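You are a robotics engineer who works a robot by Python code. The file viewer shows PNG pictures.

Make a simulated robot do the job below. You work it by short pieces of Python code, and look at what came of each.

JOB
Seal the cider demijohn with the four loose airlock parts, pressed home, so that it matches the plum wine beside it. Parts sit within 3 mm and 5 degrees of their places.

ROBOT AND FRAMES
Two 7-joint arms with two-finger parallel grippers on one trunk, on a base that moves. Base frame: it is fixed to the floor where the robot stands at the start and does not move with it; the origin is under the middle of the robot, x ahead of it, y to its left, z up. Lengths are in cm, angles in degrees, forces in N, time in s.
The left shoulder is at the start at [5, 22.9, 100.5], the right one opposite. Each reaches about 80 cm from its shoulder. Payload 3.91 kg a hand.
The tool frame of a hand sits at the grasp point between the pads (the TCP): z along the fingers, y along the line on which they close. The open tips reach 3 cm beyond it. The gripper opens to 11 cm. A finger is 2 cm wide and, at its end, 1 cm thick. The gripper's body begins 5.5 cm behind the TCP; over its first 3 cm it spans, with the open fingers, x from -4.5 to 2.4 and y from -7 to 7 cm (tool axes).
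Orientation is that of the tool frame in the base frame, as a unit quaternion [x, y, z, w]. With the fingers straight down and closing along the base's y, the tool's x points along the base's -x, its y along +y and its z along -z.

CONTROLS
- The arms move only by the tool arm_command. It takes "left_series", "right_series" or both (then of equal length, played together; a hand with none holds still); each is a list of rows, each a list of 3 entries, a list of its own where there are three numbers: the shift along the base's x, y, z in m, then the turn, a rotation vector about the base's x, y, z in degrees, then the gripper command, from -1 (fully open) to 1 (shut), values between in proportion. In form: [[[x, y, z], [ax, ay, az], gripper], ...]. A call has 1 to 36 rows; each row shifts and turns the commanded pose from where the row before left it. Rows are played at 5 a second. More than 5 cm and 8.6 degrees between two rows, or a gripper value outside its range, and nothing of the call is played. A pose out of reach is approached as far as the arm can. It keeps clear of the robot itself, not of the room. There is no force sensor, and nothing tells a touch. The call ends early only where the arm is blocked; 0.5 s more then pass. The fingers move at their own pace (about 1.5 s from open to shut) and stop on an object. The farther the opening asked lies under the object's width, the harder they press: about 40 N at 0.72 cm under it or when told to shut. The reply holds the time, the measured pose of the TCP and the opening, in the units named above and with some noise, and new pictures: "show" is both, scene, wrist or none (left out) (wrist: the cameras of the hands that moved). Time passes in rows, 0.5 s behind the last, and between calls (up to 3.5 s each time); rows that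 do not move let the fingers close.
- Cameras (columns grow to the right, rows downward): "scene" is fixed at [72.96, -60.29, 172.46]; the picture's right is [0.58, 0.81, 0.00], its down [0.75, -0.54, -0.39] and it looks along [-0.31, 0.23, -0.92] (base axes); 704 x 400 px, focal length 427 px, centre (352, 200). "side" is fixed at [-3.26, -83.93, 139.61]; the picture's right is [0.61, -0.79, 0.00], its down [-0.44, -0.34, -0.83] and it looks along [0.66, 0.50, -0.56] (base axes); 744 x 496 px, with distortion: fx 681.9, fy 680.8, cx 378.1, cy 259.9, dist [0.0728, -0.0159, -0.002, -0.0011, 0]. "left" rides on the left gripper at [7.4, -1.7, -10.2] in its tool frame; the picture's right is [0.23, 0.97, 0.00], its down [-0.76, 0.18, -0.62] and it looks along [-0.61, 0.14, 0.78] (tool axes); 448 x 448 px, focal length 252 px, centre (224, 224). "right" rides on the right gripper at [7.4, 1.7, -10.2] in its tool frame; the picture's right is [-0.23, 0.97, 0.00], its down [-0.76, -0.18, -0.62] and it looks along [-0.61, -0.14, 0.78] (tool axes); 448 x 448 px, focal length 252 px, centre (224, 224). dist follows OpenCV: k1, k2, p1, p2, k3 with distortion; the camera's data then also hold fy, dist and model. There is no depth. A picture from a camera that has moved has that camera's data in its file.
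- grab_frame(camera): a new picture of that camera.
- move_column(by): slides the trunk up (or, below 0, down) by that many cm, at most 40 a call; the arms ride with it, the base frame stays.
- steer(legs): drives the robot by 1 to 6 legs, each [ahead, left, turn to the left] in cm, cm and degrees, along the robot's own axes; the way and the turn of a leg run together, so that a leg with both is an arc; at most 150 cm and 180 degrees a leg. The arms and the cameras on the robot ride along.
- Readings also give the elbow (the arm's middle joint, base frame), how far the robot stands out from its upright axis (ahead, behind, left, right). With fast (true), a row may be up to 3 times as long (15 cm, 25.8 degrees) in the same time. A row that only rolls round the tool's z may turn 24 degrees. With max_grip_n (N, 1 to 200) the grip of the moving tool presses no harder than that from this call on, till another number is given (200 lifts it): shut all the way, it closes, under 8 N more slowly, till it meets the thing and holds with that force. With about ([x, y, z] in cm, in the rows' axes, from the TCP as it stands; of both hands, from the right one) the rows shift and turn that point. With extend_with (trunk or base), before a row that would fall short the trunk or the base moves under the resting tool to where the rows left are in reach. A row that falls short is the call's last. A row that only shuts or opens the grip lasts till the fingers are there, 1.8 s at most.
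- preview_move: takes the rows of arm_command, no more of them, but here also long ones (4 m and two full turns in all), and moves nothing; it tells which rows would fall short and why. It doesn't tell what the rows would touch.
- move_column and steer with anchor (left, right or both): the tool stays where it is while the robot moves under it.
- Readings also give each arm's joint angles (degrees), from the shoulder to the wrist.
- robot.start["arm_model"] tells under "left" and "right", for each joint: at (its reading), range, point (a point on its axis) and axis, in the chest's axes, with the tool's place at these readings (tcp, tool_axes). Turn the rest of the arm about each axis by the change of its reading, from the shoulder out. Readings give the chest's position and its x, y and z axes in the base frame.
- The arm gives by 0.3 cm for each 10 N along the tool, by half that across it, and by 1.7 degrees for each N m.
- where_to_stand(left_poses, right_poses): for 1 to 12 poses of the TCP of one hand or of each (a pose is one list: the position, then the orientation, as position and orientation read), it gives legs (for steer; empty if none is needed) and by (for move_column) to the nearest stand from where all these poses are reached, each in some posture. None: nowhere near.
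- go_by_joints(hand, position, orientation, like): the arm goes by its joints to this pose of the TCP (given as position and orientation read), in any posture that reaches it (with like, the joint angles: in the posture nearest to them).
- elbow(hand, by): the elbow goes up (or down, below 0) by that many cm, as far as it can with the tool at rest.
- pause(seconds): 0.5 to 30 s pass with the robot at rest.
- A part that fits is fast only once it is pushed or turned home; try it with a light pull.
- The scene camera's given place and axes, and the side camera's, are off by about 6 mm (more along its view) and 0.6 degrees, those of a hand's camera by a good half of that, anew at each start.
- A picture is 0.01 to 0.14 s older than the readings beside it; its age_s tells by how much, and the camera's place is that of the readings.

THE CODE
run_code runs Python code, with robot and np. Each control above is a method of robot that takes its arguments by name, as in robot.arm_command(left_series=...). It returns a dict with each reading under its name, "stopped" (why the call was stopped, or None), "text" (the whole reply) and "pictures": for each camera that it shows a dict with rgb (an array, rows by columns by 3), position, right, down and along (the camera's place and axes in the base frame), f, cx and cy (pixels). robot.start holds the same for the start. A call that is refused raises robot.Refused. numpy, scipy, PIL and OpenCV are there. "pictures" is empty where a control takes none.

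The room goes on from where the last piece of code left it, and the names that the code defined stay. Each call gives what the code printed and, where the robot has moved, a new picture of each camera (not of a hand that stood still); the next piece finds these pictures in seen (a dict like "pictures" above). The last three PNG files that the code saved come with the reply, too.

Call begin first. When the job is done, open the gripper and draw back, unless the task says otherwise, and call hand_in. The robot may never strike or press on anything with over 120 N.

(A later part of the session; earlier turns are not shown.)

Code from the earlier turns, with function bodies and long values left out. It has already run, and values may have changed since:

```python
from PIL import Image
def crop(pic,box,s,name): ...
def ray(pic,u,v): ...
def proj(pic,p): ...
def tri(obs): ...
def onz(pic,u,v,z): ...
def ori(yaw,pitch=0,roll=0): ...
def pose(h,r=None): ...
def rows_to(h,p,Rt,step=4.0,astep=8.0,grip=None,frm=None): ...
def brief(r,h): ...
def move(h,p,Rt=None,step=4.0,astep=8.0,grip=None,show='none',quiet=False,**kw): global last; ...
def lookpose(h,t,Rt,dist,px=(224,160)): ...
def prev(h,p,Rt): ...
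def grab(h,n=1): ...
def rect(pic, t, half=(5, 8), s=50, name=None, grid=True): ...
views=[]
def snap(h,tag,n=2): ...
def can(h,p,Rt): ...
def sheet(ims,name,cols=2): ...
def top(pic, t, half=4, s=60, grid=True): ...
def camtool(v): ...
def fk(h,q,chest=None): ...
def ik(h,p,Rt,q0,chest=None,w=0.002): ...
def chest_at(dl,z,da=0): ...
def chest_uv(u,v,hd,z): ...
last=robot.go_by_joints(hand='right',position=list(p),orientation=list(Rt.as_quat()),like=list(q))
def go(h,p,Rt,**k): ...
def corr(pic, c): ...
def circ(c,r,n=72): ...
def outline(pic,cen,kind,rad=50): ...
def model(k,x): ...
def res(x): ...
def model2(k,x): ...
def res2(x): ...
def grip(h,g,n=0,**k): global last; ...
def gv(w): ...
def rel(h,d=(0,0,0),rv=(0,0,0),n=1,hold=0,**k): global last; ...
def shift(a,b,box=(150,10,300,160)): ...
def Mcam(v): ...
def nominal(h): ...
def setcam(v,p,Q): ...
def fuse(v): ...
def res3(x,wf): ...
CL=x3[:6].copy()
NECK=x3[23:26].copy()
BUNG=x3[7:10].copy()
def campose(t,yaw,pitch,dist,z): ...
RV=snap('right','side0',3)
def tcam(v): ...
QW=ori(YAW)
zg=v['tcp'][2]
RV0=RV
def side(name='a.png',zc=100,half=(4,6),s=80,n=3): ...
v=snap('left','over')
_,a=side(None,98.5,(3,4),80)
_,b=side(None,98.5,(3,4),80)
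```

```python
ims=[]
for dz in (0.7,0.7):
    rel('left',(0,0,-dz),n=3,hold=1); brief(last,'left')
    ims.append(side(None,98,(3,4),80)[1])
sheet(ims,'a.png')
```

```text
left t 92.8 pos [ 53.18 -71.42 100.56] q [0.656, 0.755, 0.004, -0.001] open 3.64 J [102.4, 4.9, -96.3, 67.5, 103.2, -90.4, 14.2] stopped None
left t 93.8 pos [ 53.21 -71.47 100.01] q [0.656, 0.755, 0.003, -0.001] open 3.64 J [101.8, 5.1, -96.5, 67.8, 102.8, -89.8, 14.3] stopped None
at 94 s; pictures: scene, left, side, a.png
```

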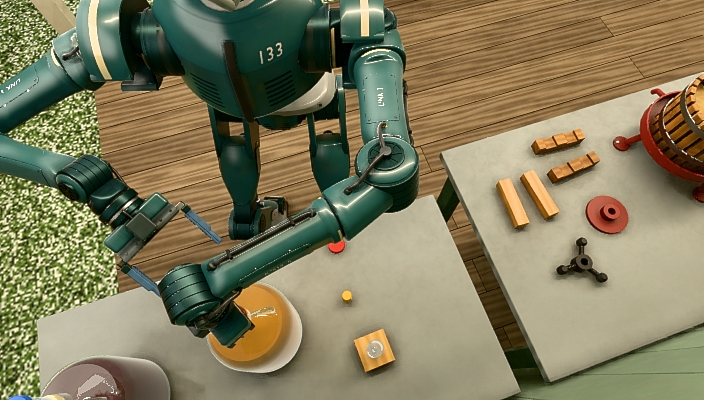

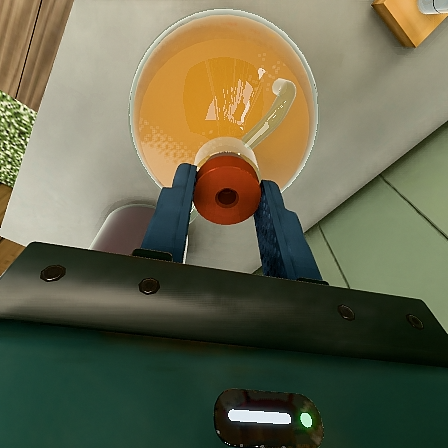

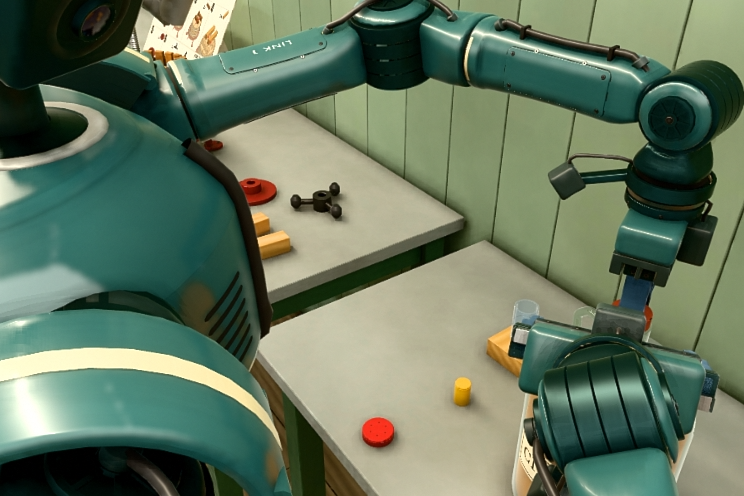

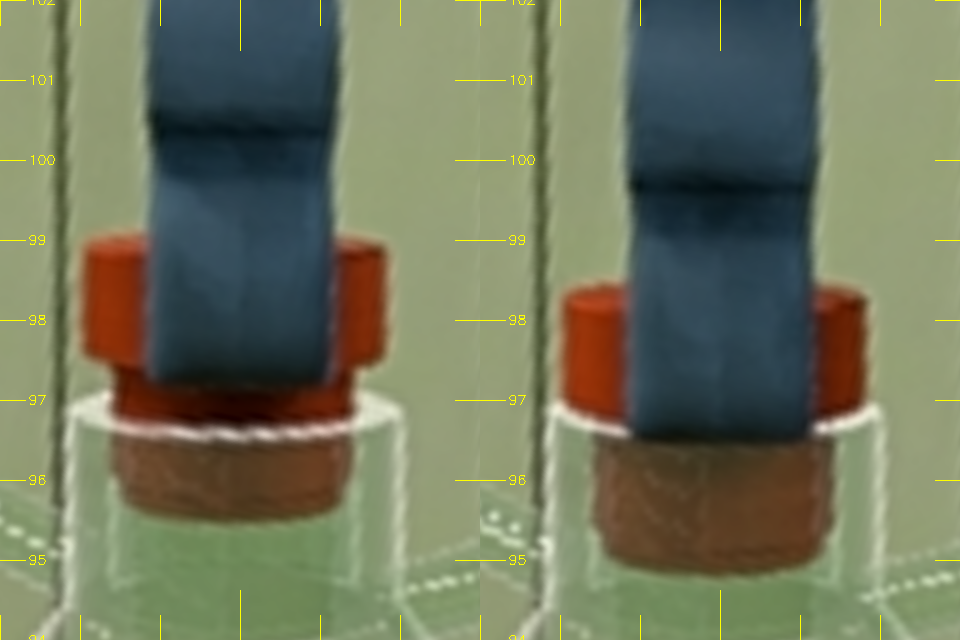

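```python
grip('left',gv(5.2))
rel('left',(0,0,2.4),n=3,hold=1); brief(last,'left')
grip('left',gv(1.2))
_,a=side(None,98,(3,4),80)
zs=last['left_position'][2]
dz=zs-(98.3+3.0)
rel('left',(0,0,-dz),n=3,hold=1); brief(last,'left')
rel('left',(0,0,-0.95),n=5,hold=3); brief(last,'left')
_,b=side(None,98,(3,4),80)
rel('left',(0,0,0),n=1); brief(last,'left')
rel('left',(0,0,2.5),n=3,hold=1); brief(last,'left')
_,c=side(None,98,(3,4),80)
sheet([a,b,c],'a.png',3)
```

```text
left opening 5.23 None
left t 95.4 pos [ 53.14 -71.49 102.36] q [0.656, 0.755, 0.003, -0.001] open 5.23 J [103.5, 4.9, -94.9, 66.8, 103.7, -92.3, 13.9] stopped None
left opening 1.24 None
left t 97.3 pos [ 53.04 -71.45 101.42] q [0.656, 0.755, 0.002, 0.0] open 1.24 J [102.9, 5.1, -96.3, 67.5, 103.7, -90.5, 14.1] stopped None
left t 99.0 pos [ 53.03 -71.43 101.42] q [0.656, 0.755, 0.0, 0.002] open 1.23 J [102.7, 5.2, -96.0, 67.5, 103.5, -90.4, 14.1] stopped None
left t 99.3 pos [ 53.03 -71.43 101.42] q [0.656, 0.755, 0.0, 0.002] open 1.23 J [102.7, 5.2, -96.0, 67.5, 103.5, -90.4, 14.1] stopped None
left t 100.4 pos [ 53.2  -71.54 102.77] q [0.656, 0.755, 0.003, -0.001] open 1.24 J [103.7, 4.9, -95.0, 66.6, 103.9, -92.3, 13.7] stopped None
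at 100 s; pictures: scene, left, side, a.png
```

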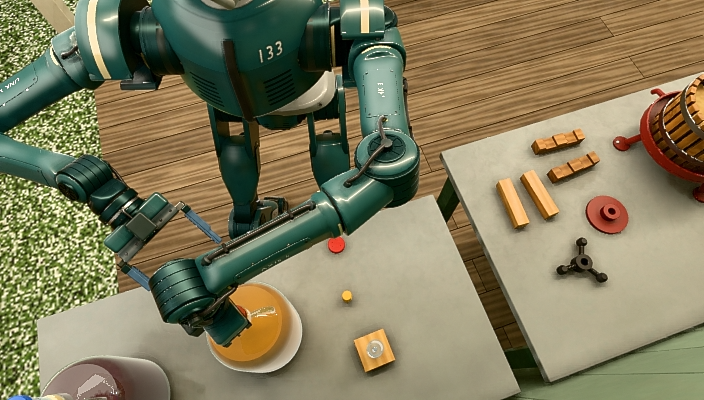

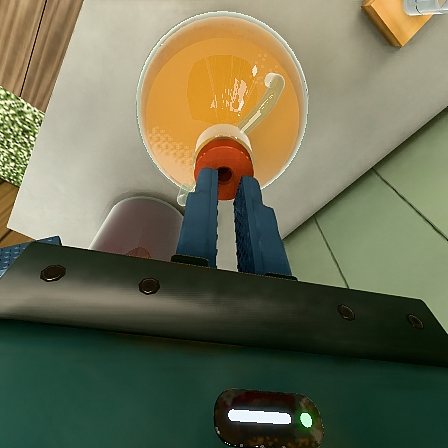

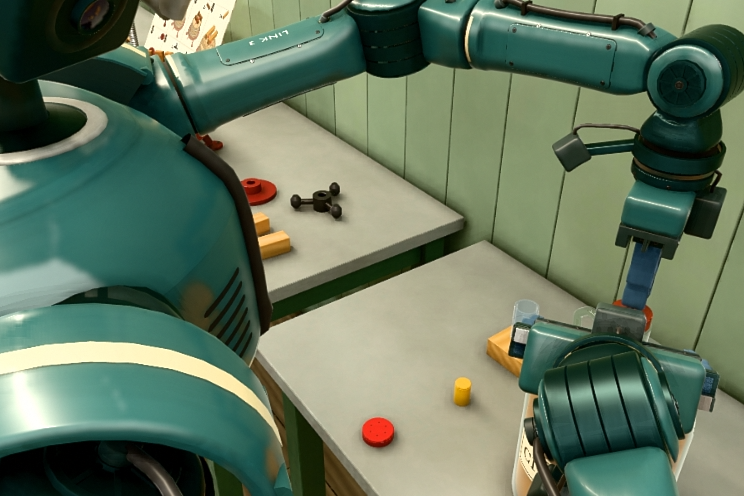

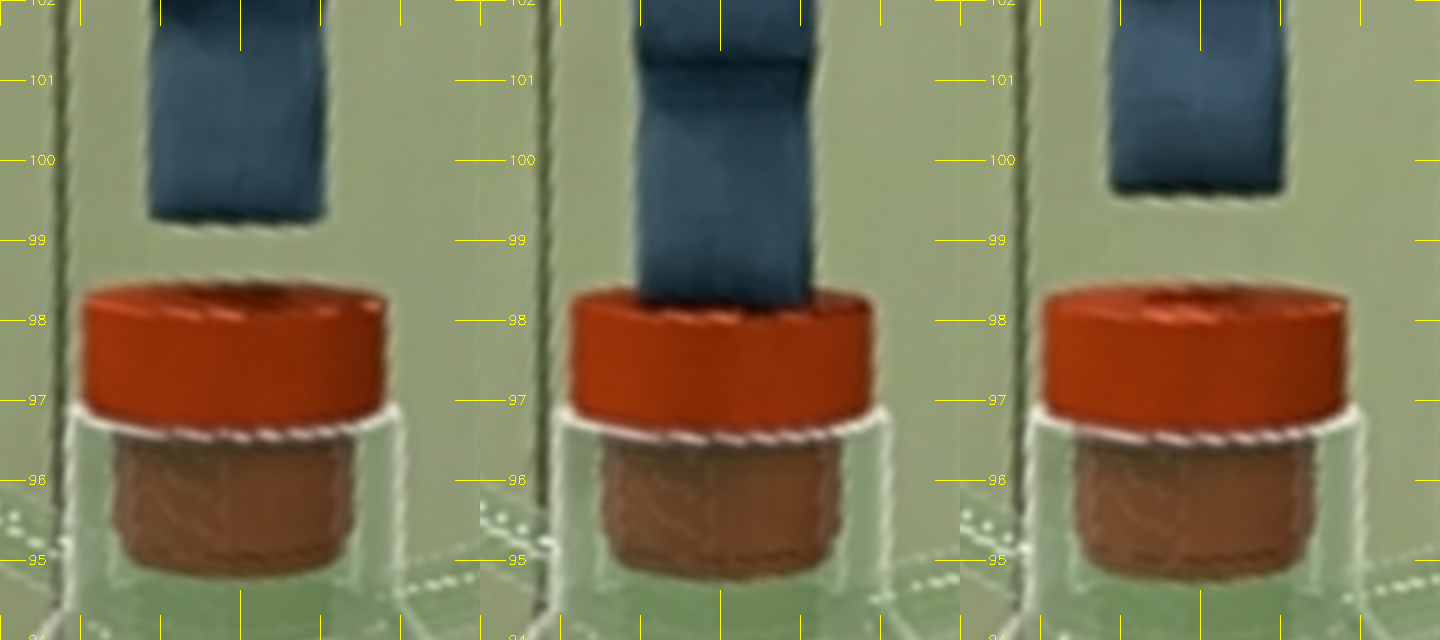

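```python
grip('left',gv(5.0))
rel('left',(-0.05,0.08,-2.3),n=3,hold=1); brief(last,'left')
grip('left',gv(4.3))
grip('left',1.0,n=2,max_grip_n=3); brief(last,'left')
_,a=side(None,98,(3,4),80)
rel('left',(0,0,0.5),n=4,hold=2); brief(last,'left')
_,b=side(None,98,(3,4),80)
grip('left',gv(5.0),max_grip_n=40)
_,c=side(None,98,(3,4),80)
sheet([a,b,c],'a.png',3)
```

```text
left opening 5.07 None
left t 102.5 pos [ 53.07 -71.39 100.42] q [0.656, 0.755, 0.003, -0.001] open 5.07 J [101.5, 5.5, -95.8, 68.4, 102.2, -90.2, 14.7] stopped None
left opening 4.34 None
left opening 3.73 None
left t 104.4 pos [ 53.08 -71.39 100.42] q [0.656, 0.755, 0.003, -0.001] open 3.73 J [101.5, 5.5, -95.8, 68.4, 102.2, -90.2, 14.7] stopped None
left t 105.7 pos [ 53.15 -71.35 100.61] q [0.657, 0.754, 0.003, -0.003] open 3.72 J [101.7, 5.2, -95.5, 67.9, 102.4, -90.7, 14.6] stopped None
left opening 5.08 None
at 107 s; pictures: scene, left, side, a.png
```

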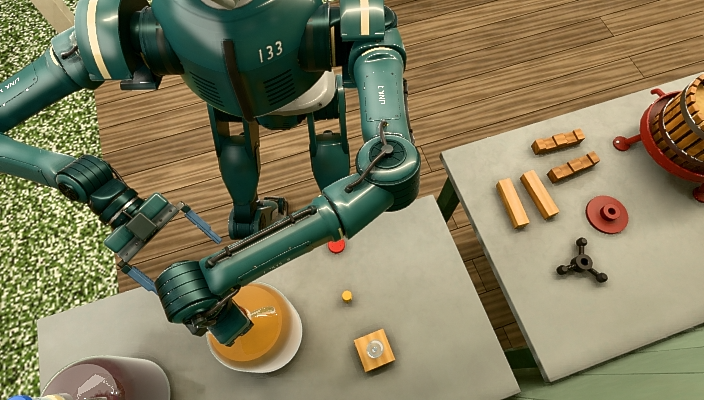

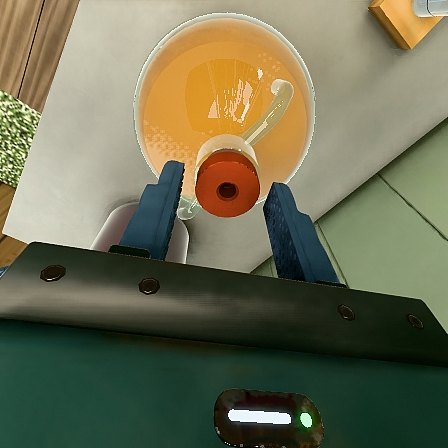

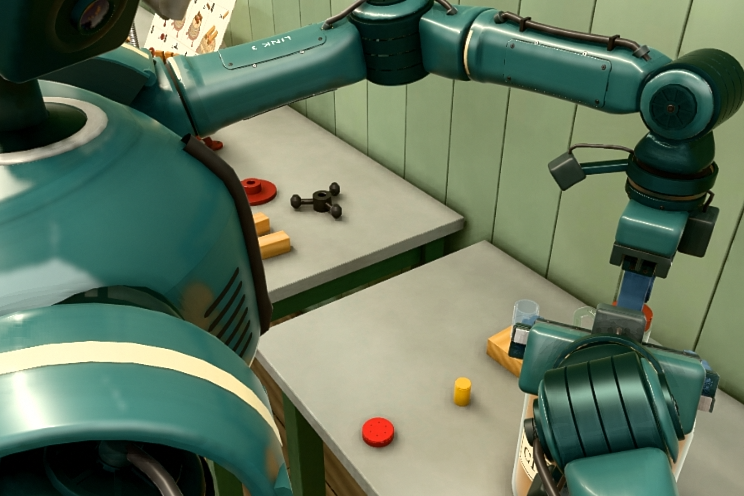

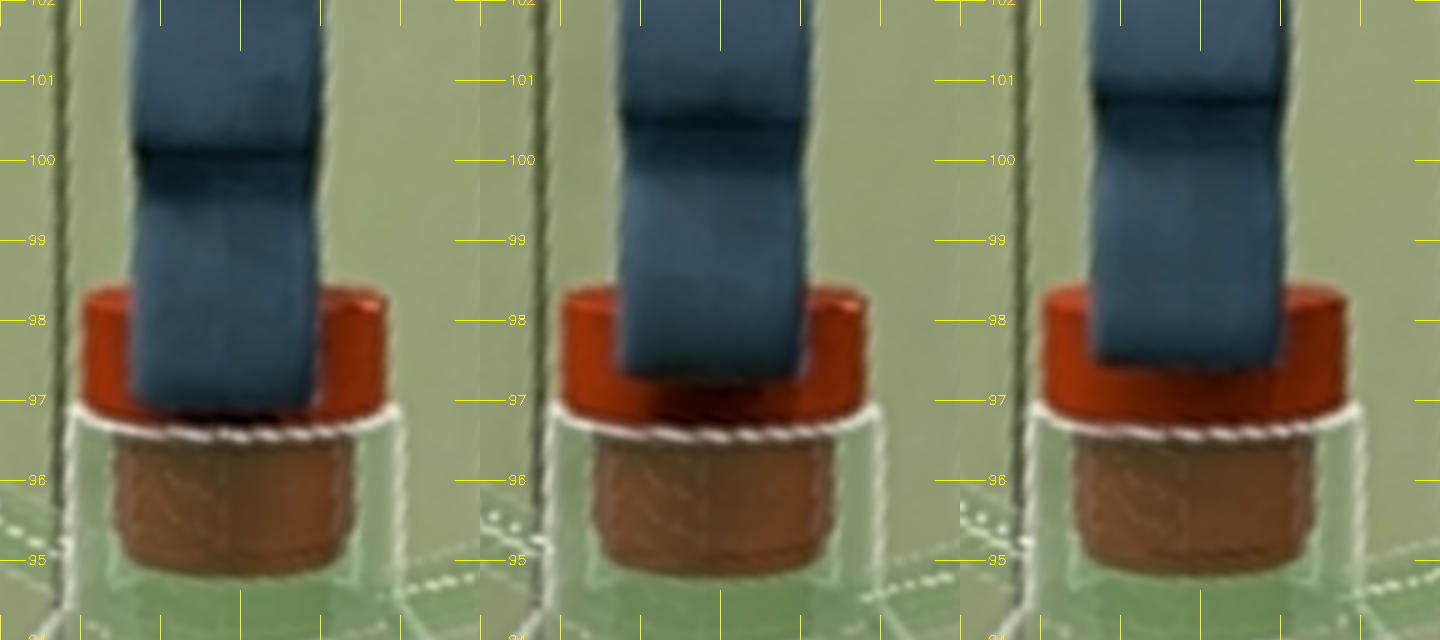

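```python
rel('left',(0,0,6),n=3); 
v=snap('left','bunghole'); BH=v
go('left',(60,-52,107),QW,grip=gv(7))
go('left',(70,-53,95),QW)
BODY=np.array([71.0,-53.7,79.3]); n2=len(views)
for yaw,z in [(-30,86),(-82,86),(-130,86),(-82,91)]:
    r=go('left',(BODY[0],BODY[1],z),ori(yaw))
    if r: snap('left','body%d'%yaw); print('   elbow',r['left_elbow'])
BV=views[n2:]
sheet([top(corr(fuse(v),CL),BODY,3,80) for v in BV],'a.png')
Image.fromarray(top(corr(fuse(BH),CL),(NECK[0],NECK[1],98.35),3,80)).save('b.png')
```

```text
left t 109.2 pos [ 59.74 -52.   106.93] q [0.656, 0.754, 0.0, 0.004] open 7.03 J [109.4, 41.8, -92.4, 98.7, 105.6, -98.0, 10.0] stopped None
left t 110.4 pos [ 70.35 -52.94  94.94] q [0.655, 0.756, -0.002, -0.004] open 7.03 J [96.7, 38.1, -99.4, 77.7, 96.6, -86.4, -8.7] stopped None
left t 112.1 pos [ 70.84 -53.73  85.89] q [0.257, 0.966, 0.004, 0.0] open 7.03 J [88.0, 34.8, -102.4, 72.7, 92.4, -77.1, 42.2] stopped None
   elbow [60.06, -26.6, 112.19]
left t 113.9 pos [ 70.91 -53.64  86.07] q [0.659, 0.752, -0.001, 0.0] open 7.03 J [87.3, 35.2, -100.8, 72.7, 91.6, -77.4, -10.6] stopped None
   elbow [59.88, -26.68, 111.56]
left t 115.6 pos [ 70.95 -53.88  86.01] q [0.906, 0.424, -0.001, 0.0] open 7.03 J [89.9, 34.9, -103.5, 72.5, 94.2, -77.1, -58.2] stopped None
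   elbow [60.09, -26.76, 111.55]
left t 117.4 pos [ 70.97 -53.58  91.13] q [0.658, 0.753, -0.001, 0.0] open 7.03 J [95.0, 36.3, -102.5, 74.8, 96.4, -81.7, -10.1] stopped None
   elbow [59.95, -25.78, 113.85]
at 117 s; pictures: scene, left, side, a.png, b.png
```

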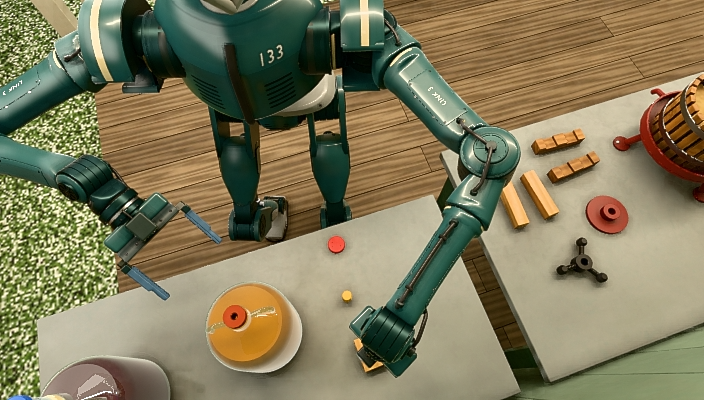

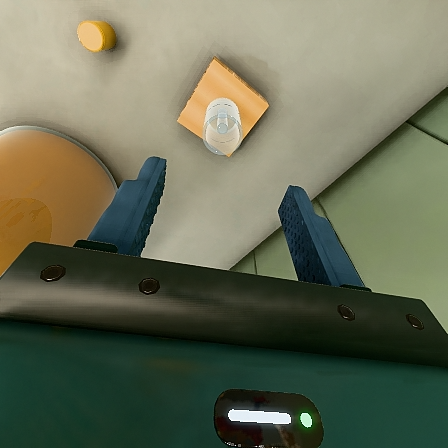

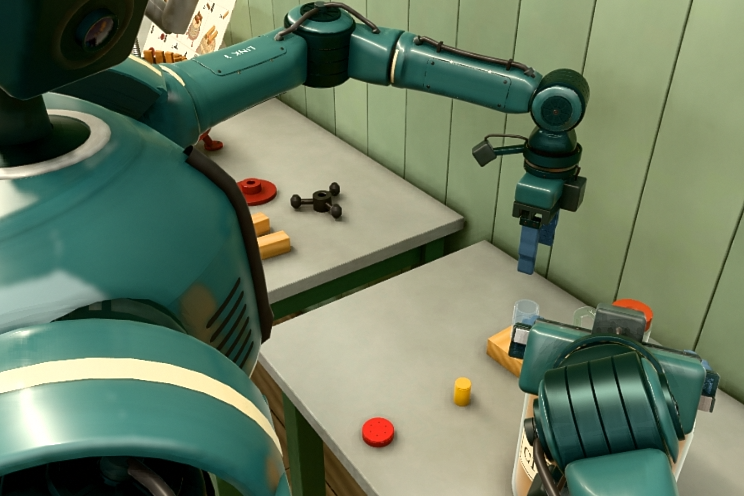

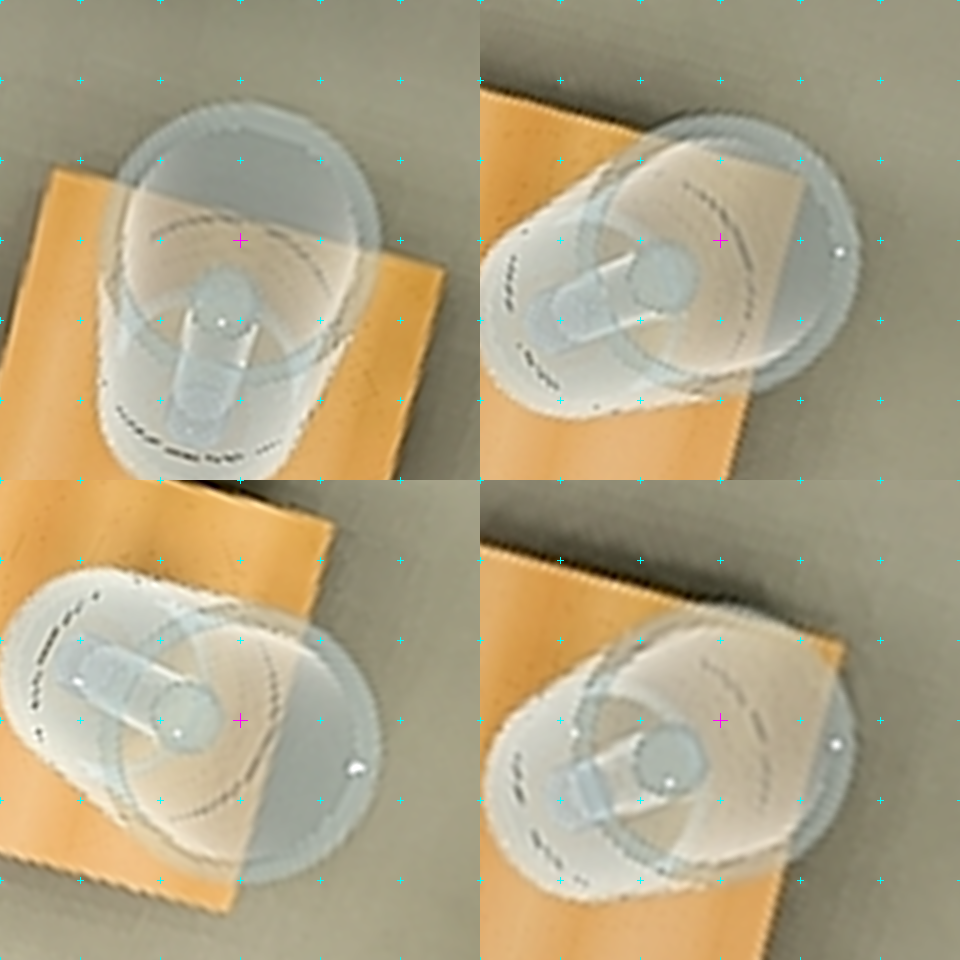

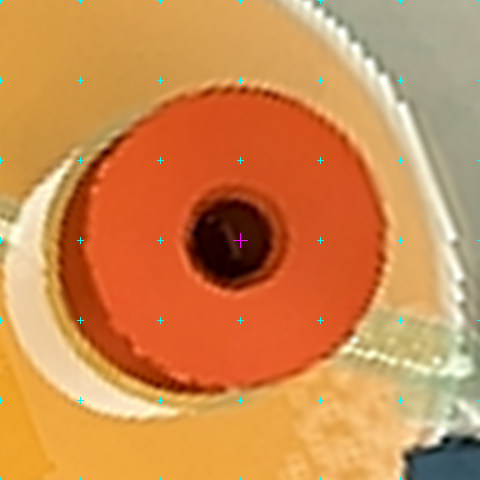

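```python
BODY=np.array([70.8,-53.58,79.65])
go('left',(BODY[0],BODY[1],84.5),QW,step=2,grip=gv(5.6))
v=snap('left','pre'); a=top(tcam(v),(v['tcp'][0],v['tcp'][1],BODY[2]),3,80)
go('left',(BODY[0],BODY[1],79.3),QW,step=1.2)
v=snap('left','pre'); b=top(tcam(v),(v['tcp'][0],v['tcp'][1],BODY[2]),3,80)
sheet([a,b],'a.png')
```

```text
left t 118.7 pos [ 70.85 -53.65  84.42] q [0.655, 0.756, 0.002, 0.001] open 5.65 J [88.1, 34.7, -103.8, 72.5, 92.8, -75.3, -9.8] stopped None
left t 120.0 pos [ 70.88 -53.48  79.35] q [0.655, 0.756, 0.002, 0.001] open 5.65 J [83.1, 32.9, -105.5, 68.6, 91.3, -69.9, -11.1] stopped None
at 120 s; pictures: scene, left, side, a.png
```

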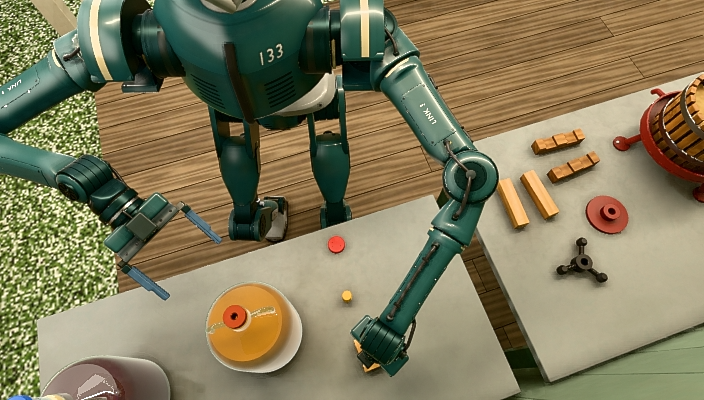

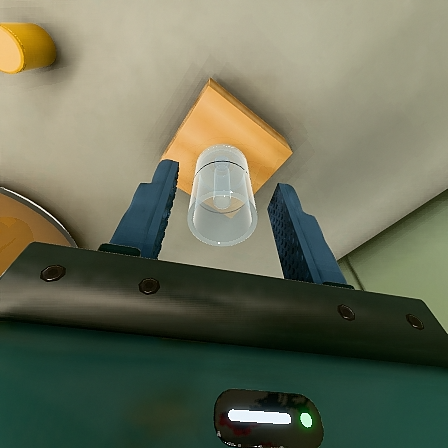

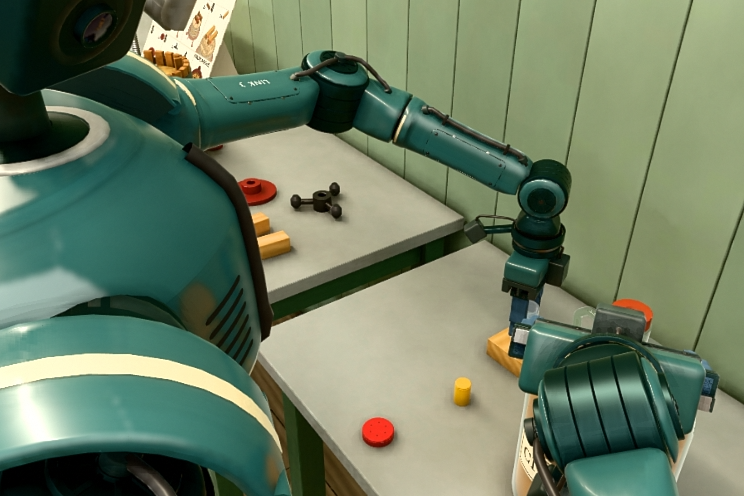

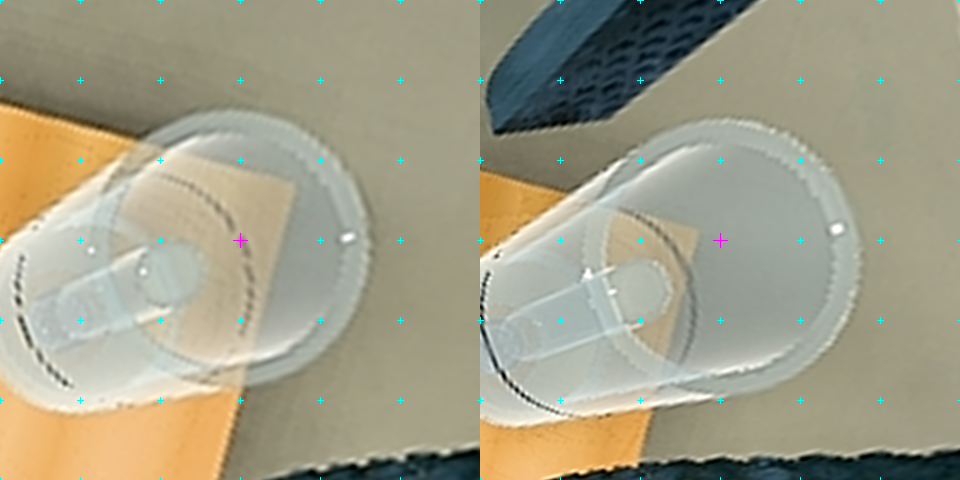

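```python
rel('left',(-0.19,-0.03,0),n=1,hold=1)
grip('left',gv(4.1))
grip('left',1.0,n=2,max_grip_n=28); brief(last,'left')
v=snap('left','body_grip'); a=top(tcam(v),(v['tcp'][0],v['tcp'][1],BODY[2]),3,80); zg=v['tcp'][2]
rel('left',(0,0,1.5),n=4,hold=1); brief(last,'left'); v1=snap('left','x')
rel('left',(0,0,3.5),n=5,hold=1); brief(last,'left')
v=snap('left','body_lift'); b=top(tcam(v),v['tcp']+[0,0,BODY[2]-zg],3,80)
sheet([a,b],'a.png')
```

```text
left opening 4.17 None
left opening 3.42 None
left t 122.3 pos [ 70.71 -53.6   79.37] q [0.654, 0.756, 0.001, 0.0] open 3.42 J [83.1, 32.9, -105.5, 69.1, 91.1, -69.9, -10.6] stopped None
left t 123.4 pos [ 70.56 -53.79  80.89] q [0.654, 0.756, 0.002, 0.001] open 3.42 J [84.5, 33.6, -104.8, 70.6, 91.3, -71.6, -10.0] stopped None
left t 125.0 pos [ 70.78 -53.57  84.24] q [0.656, 0.755, -0.002, -0.002] open 3.42 J [87.7, 34.9, -103.5, 72.5, 93.1, -75.4, -10.1] stopped None
at 125 s; pictures: scene, left, side, a.png
```

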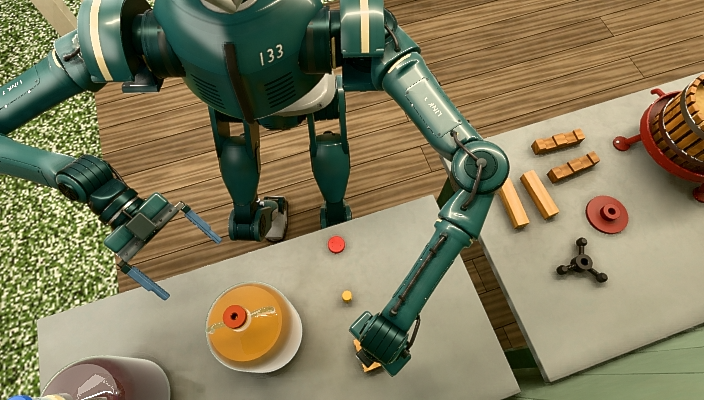

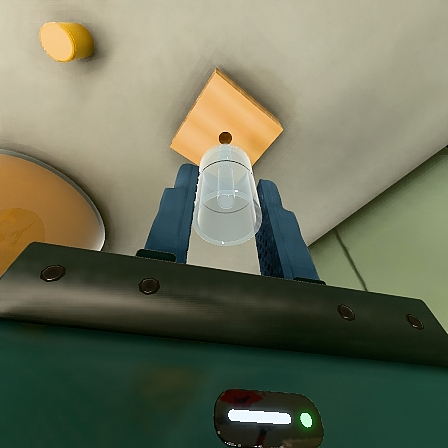

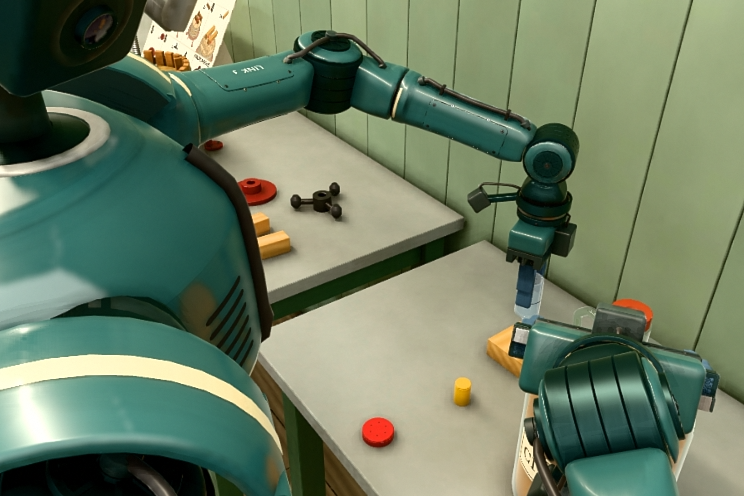

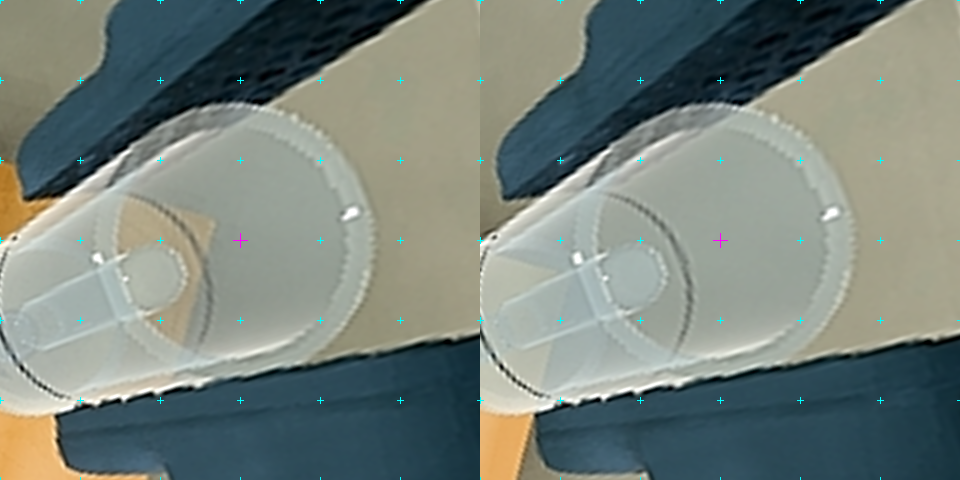

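```python
go('left',(68,-53,98),QW)
go('left',(62,-54,111),QW)
go('left',(NECK[0],NECK[1]+0.03,111),QW,step=3)
go('left',(NECK[0],NECK[1]+0.03,108.7),QW,step=1)
sv,_=side('a.png',102.5,(3.5,7),70,n=4)
v=snap('left','over',3); print(v['tcp'],(v['Q']*QW.inv()).as_rotvec(degrees=True))
Image.fromarray(top(tcam(v),(v['tcp'][0],v['tcp'][1],98.35),4,100)).save('b.png')
```

```text
left t 126.2 pos [ 67.84 -53.08  98.02] q [0.655, 0.755, 0.001, 0.0] open 3.42 J [102.5, 38.8, -100.6, 83.3, 99.7, -88.6, -4.1] stopped None
left t 127.5 pos [ 62.29 -54.03 111.06] q [0.655, 0.755, 0.002, 0.001] open 3.42 J [114.2, 35.6, -93.5, 85.6, 108.8, -102.1, 3.8] stopped None
left t 129.3 pos [ 52.84 -71.39 110.83] q [0.659, 0.752, -0.001, 0.0] open 3.42 J [113.0, 2.4, -93.6, 59.3, 111.3, -99.3, 10.0] stopped None
left t 130.2 pos [ 53.14 -71.24 108.82] q [0.655, 0.756, -0.002, 0.0] open 3.42 J [111.0, 3.5, -94.2, 61.7, 109.9, -97.3, 11.2] stopped None
[ 53.14 -71.24 108.82] [-0.173  0.15   0.189]
at 130 s; pictures: scene, left, side, a.png, b.png
```

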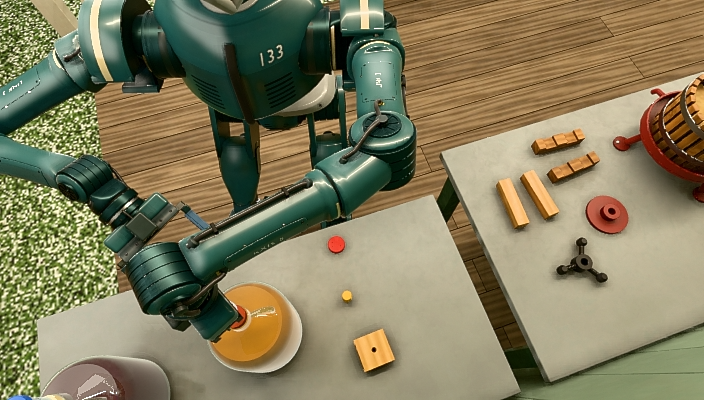

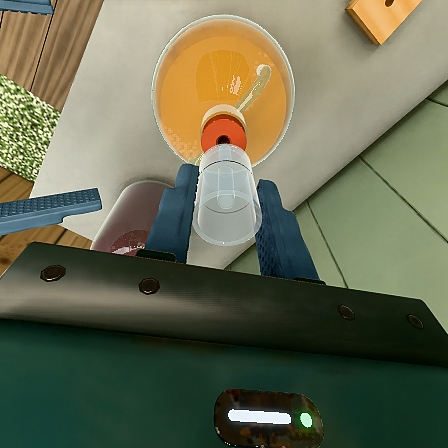

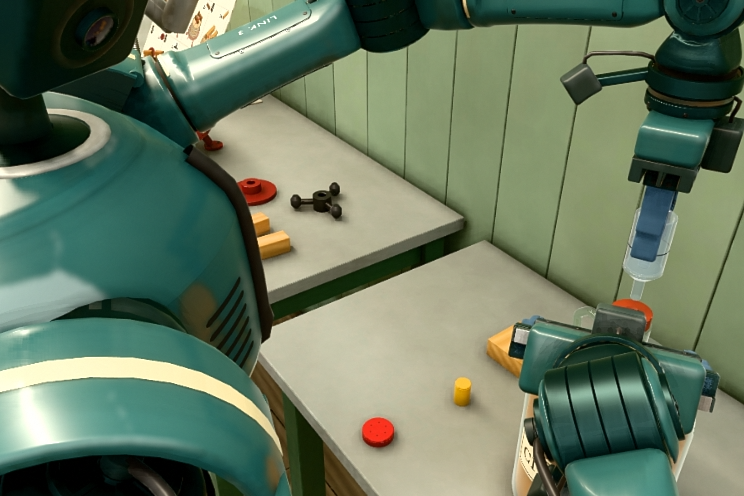

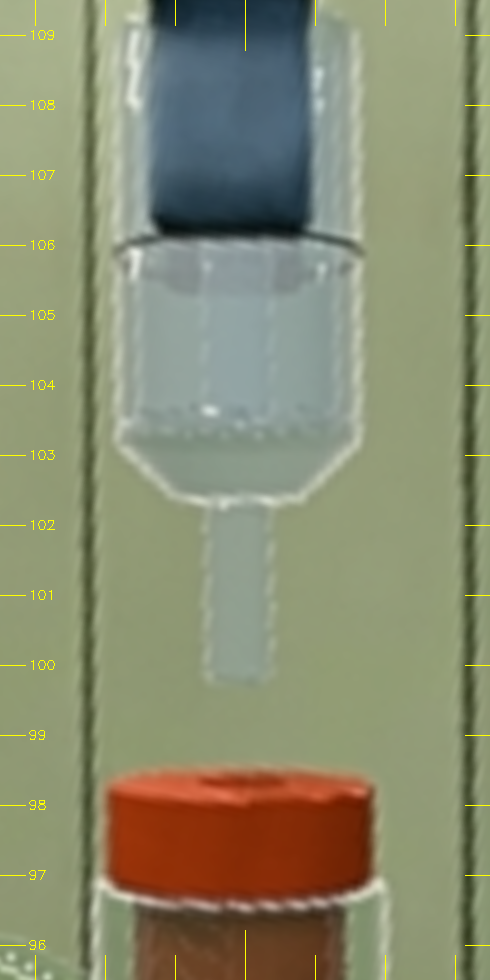

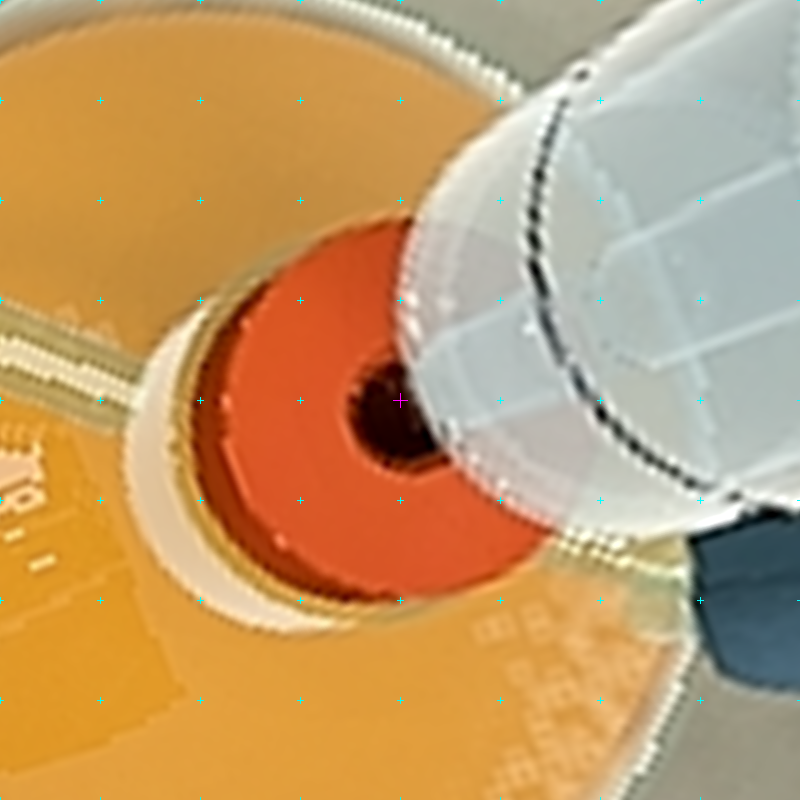

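```python
rel('left',(-0.07,-0.02,-1.1),n=3,hold=1); brief(last,'left')
_,a=side(None,99.5,(3,4),80)
v=snap('left','over',3); b=top(tcam(v),(v['tcp'][0],v['tcp'][1],98.35),3,100)
sheet([a,b],'a.png')
```

```text
left t 131.2 pos [ 53.04 -71.33 107.73] q [0.656, 0.755, -0.002, 0.001] open 3.42 J [110.0, 3.9, -94.4, 63.0, 109.3, -96.2, 11.9] stopped None
at 131 s; pictures: scene, left, side, a.png
```

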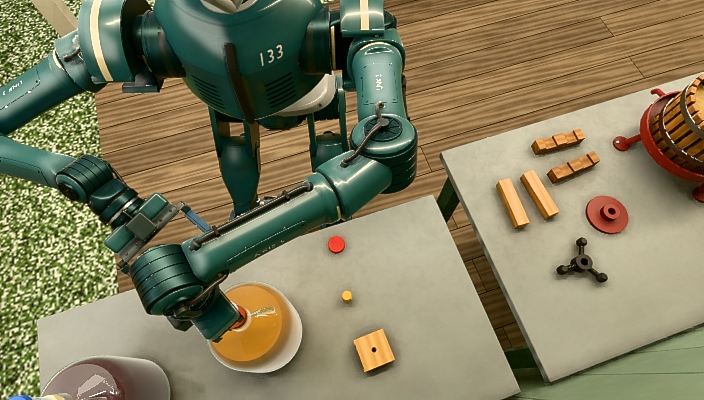

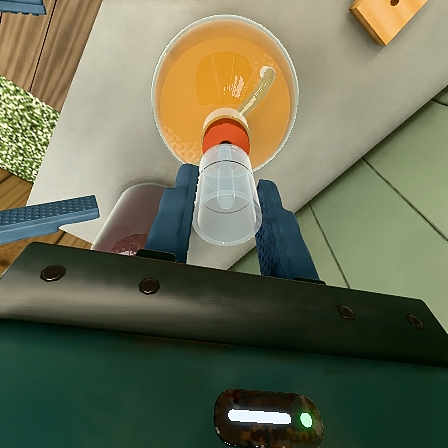

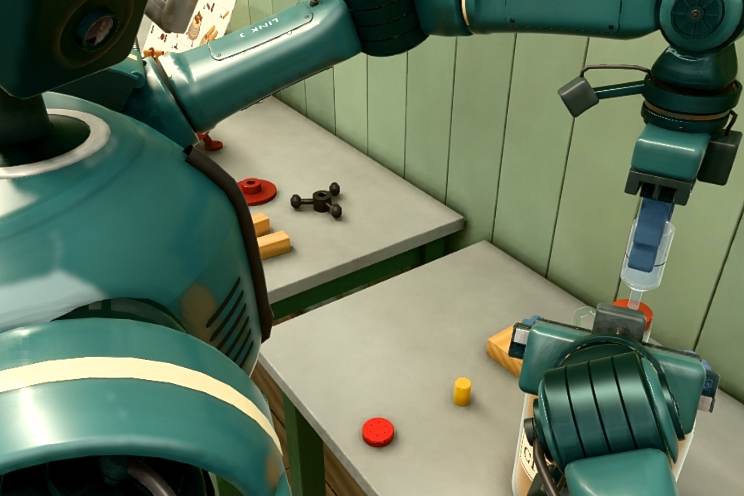

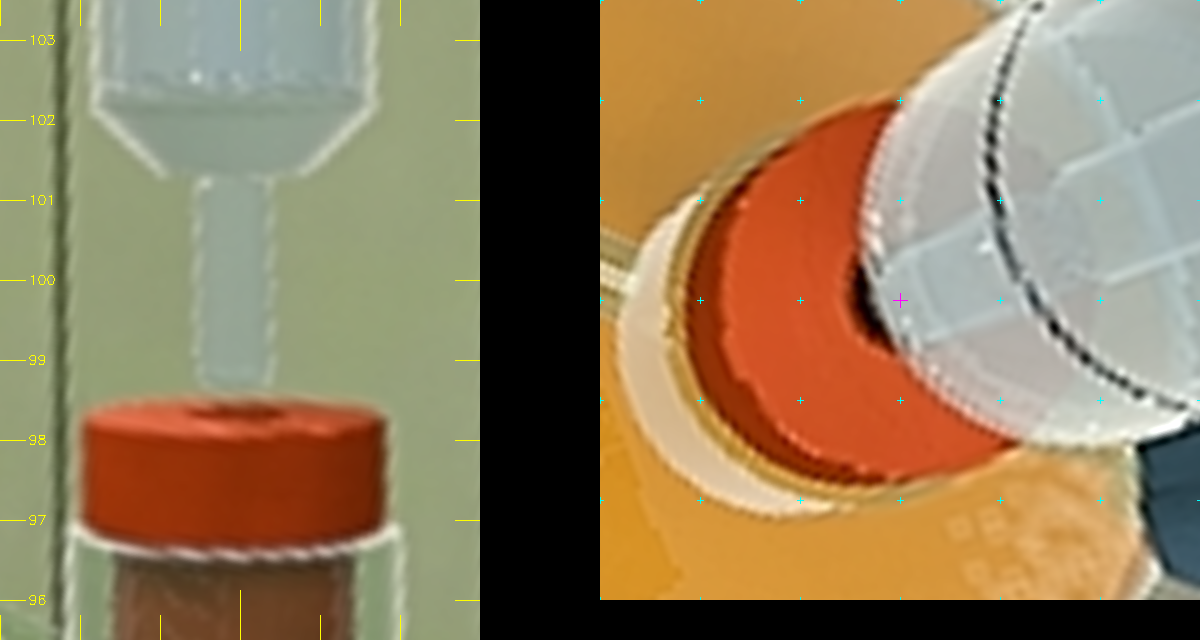

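```python
ims=[]
rel('left',(0.06,0,0),n=1,hold=1)
for dz in (0.75,0.7):
    z0=last['left_position'][2]
    rel('left',(0,0,-dz),n=4,hold=1); brief(last,'left')
    ims.append(side(None,100.5,(3,5),70)[1])
    if z0-last['left_position'][2]<dz-0.4: break
sheet(ims,'a.png')
```

```text
left t 132.8 pos [ 53.16 -71.27 107.03] q [0.656, 0.755, -0.002, 0.001] open 3.42 J [109.3, 4.2, -94.6, 63.7, 108.7, -95.6, 12.1] stopped None
left t 133.9 pos [ 53.11 -71.27 106.31] q [0.656, 0.755, -0.002, 0.001] open 3.42 J [108.7, 4.4, -94.8, 64.3, 108.3, -94.9, 12.4] stopped None
at 134 s; pictures: scene, left, side, a.png
```

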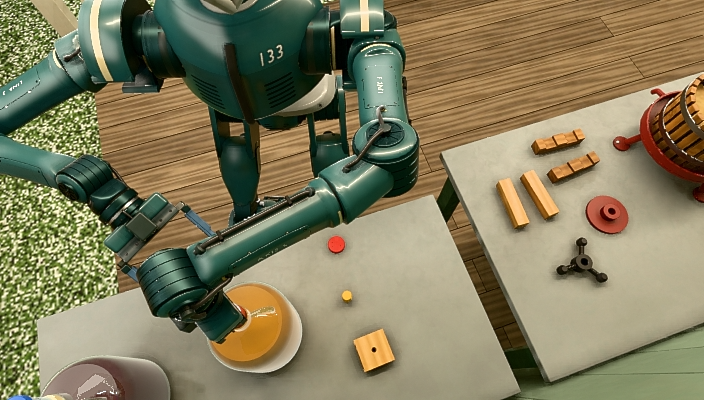

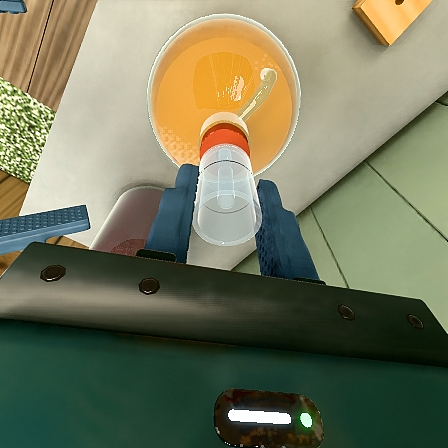

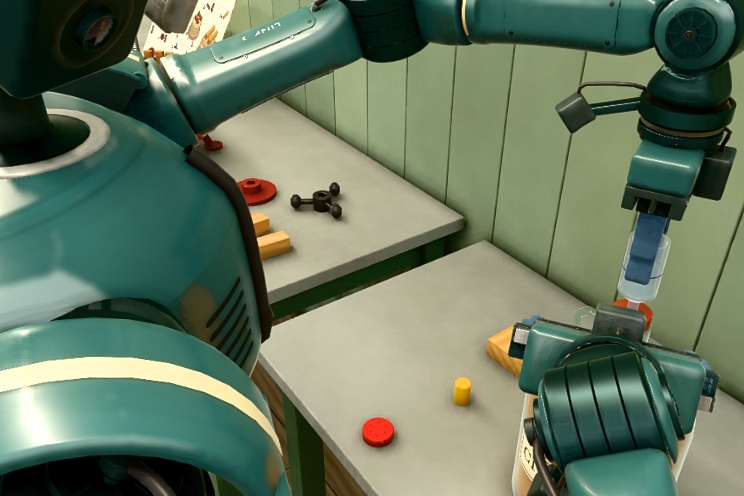

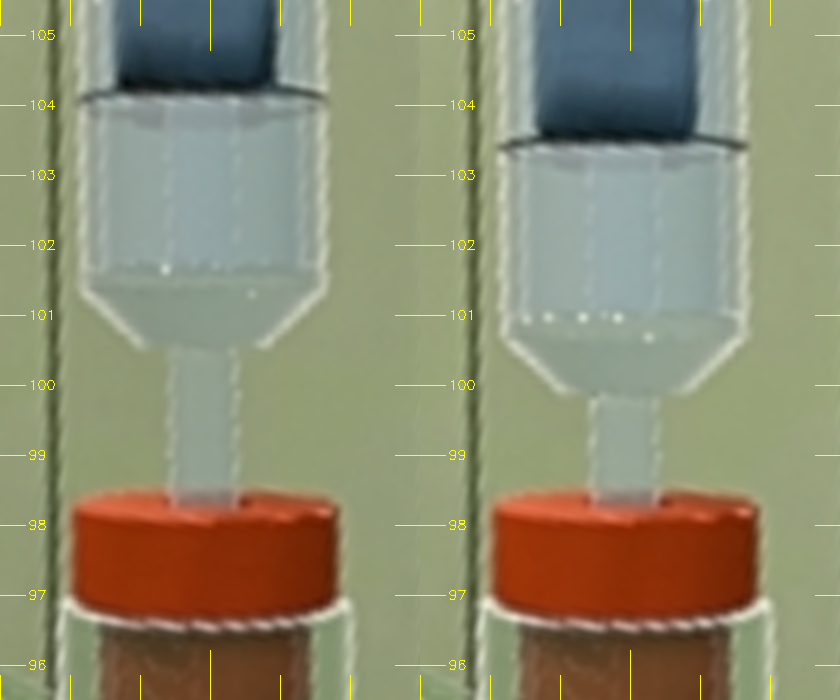

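```python
ims=[]
for dz in (0.8,0.75,0.8):
    rel('left',(0,0,-dz),n=4,hold=2); brief(last,'left')
    ims.append(side(None,100.5,(3,5),70)[1])
sheet(ims,'a.png',3)
```

```text
left t 135.2 pos [ 53.03 -71.24 105.49] q [0.656, 0.755, -0.002, 0.001] open 3.42 J [107.8, 4.7, -95.0, 65.1, 107.7, -94.2, 12.8] stopped None
left t 136.5 pos [ 53.08 -71.22 104.63] q [0.656, 0.755, -0.002, 0.001] open 3.42 J [108.1, 4.7, -96.7, 65.4, 108.7, -92.8, 12.7] stopped None
left t 137.8 pos [ 53.05 -71.25 104.61] q [0.655, 0.756, 0.0, 0.002] open 3.42 J [108.0, 4.6, -96.6, 65.3, 108.3, -92.8, 12.8] stopped None
at 138 s; pictures: scene, left, side, a.png
```

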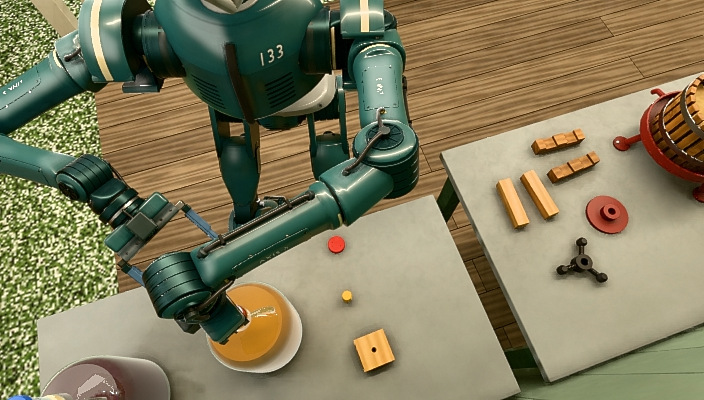

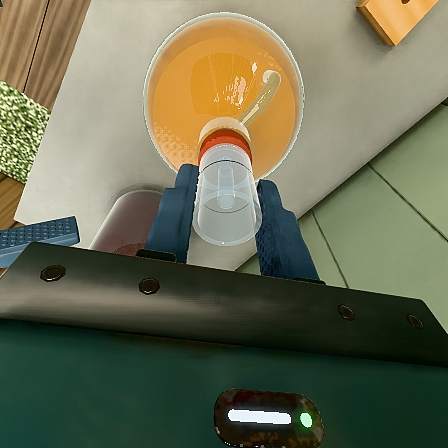

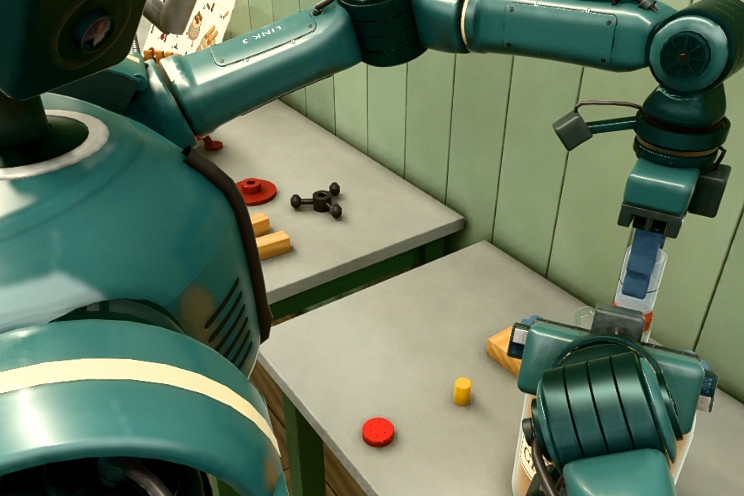

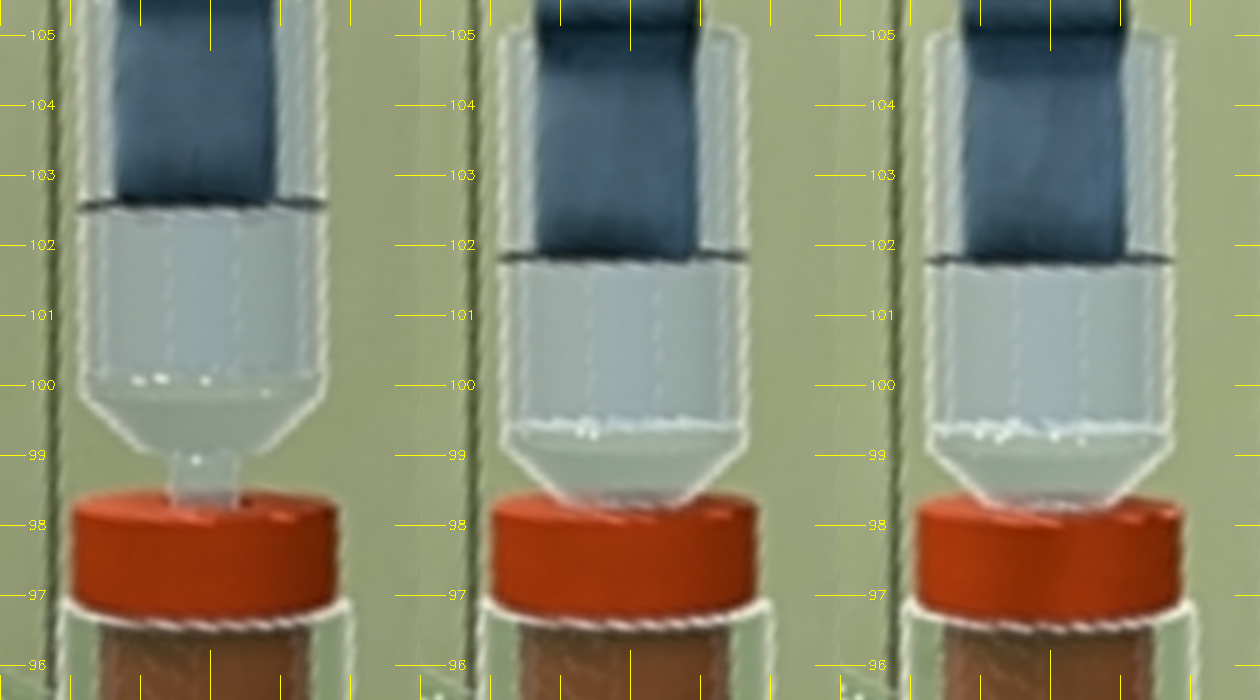

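```python
rel('left',(0,0,0.8),n=3,hold=1); brief(last,'left')
grip('left',gv(4.2))
grip('left',1.0,n=2,max_grip_n=3)
rel('left',(0,0,0.6),n=4,hold=2); brief(last,'left')
_,a=side(None,101,(3,5.5),70)
grip('left',gv(5.6),max_grip_n=40)
rel('left',(0,0,5),n=4,hold=1); brief(last,'left')
_,b=side(None,101,(3,5.5),70,n=4)
sheet([a,b],'a.png')
v=snap('left','bodytop',3)
Image.fromarray(top(tcam(v),(v['tcp'][0],v['tcp'][1],105.0),3,100)).save('b.png'); print(v['tcp'])
```

```text
left t 138.7 pos [ 53.08 -71.25 104.62] q [0.655, 0.755, -0.002, 0.001] open 3.42 J [108.0, 4.7, -96.4, 65.4, 108.3, -93.0, 12.7] stopped None
left opening 4.22 None
left opening 3.46 None
left t 142.0 pos [ 53.1  -71.21 105.42] q [0.655, 0.755, -0.002, 0.001] open 3.44 J [108.4, 4.5, -95.9, 64.8, 108.5, -93.7, 12.4] stopped None
left opening 5.59 None
left t 144.1 pos [ 53.14 -71.22 110.39] q [0.655, 0.755, -0.002, 0.001] open 5.59 J [112.0, 2.7, -92.8, 59.2, 110.0, -99.5, 10.2] stopped None
[ 53.14 -71.22 110.39]
at 144 s; pictures: scene, left, side, a.png, b.png
```

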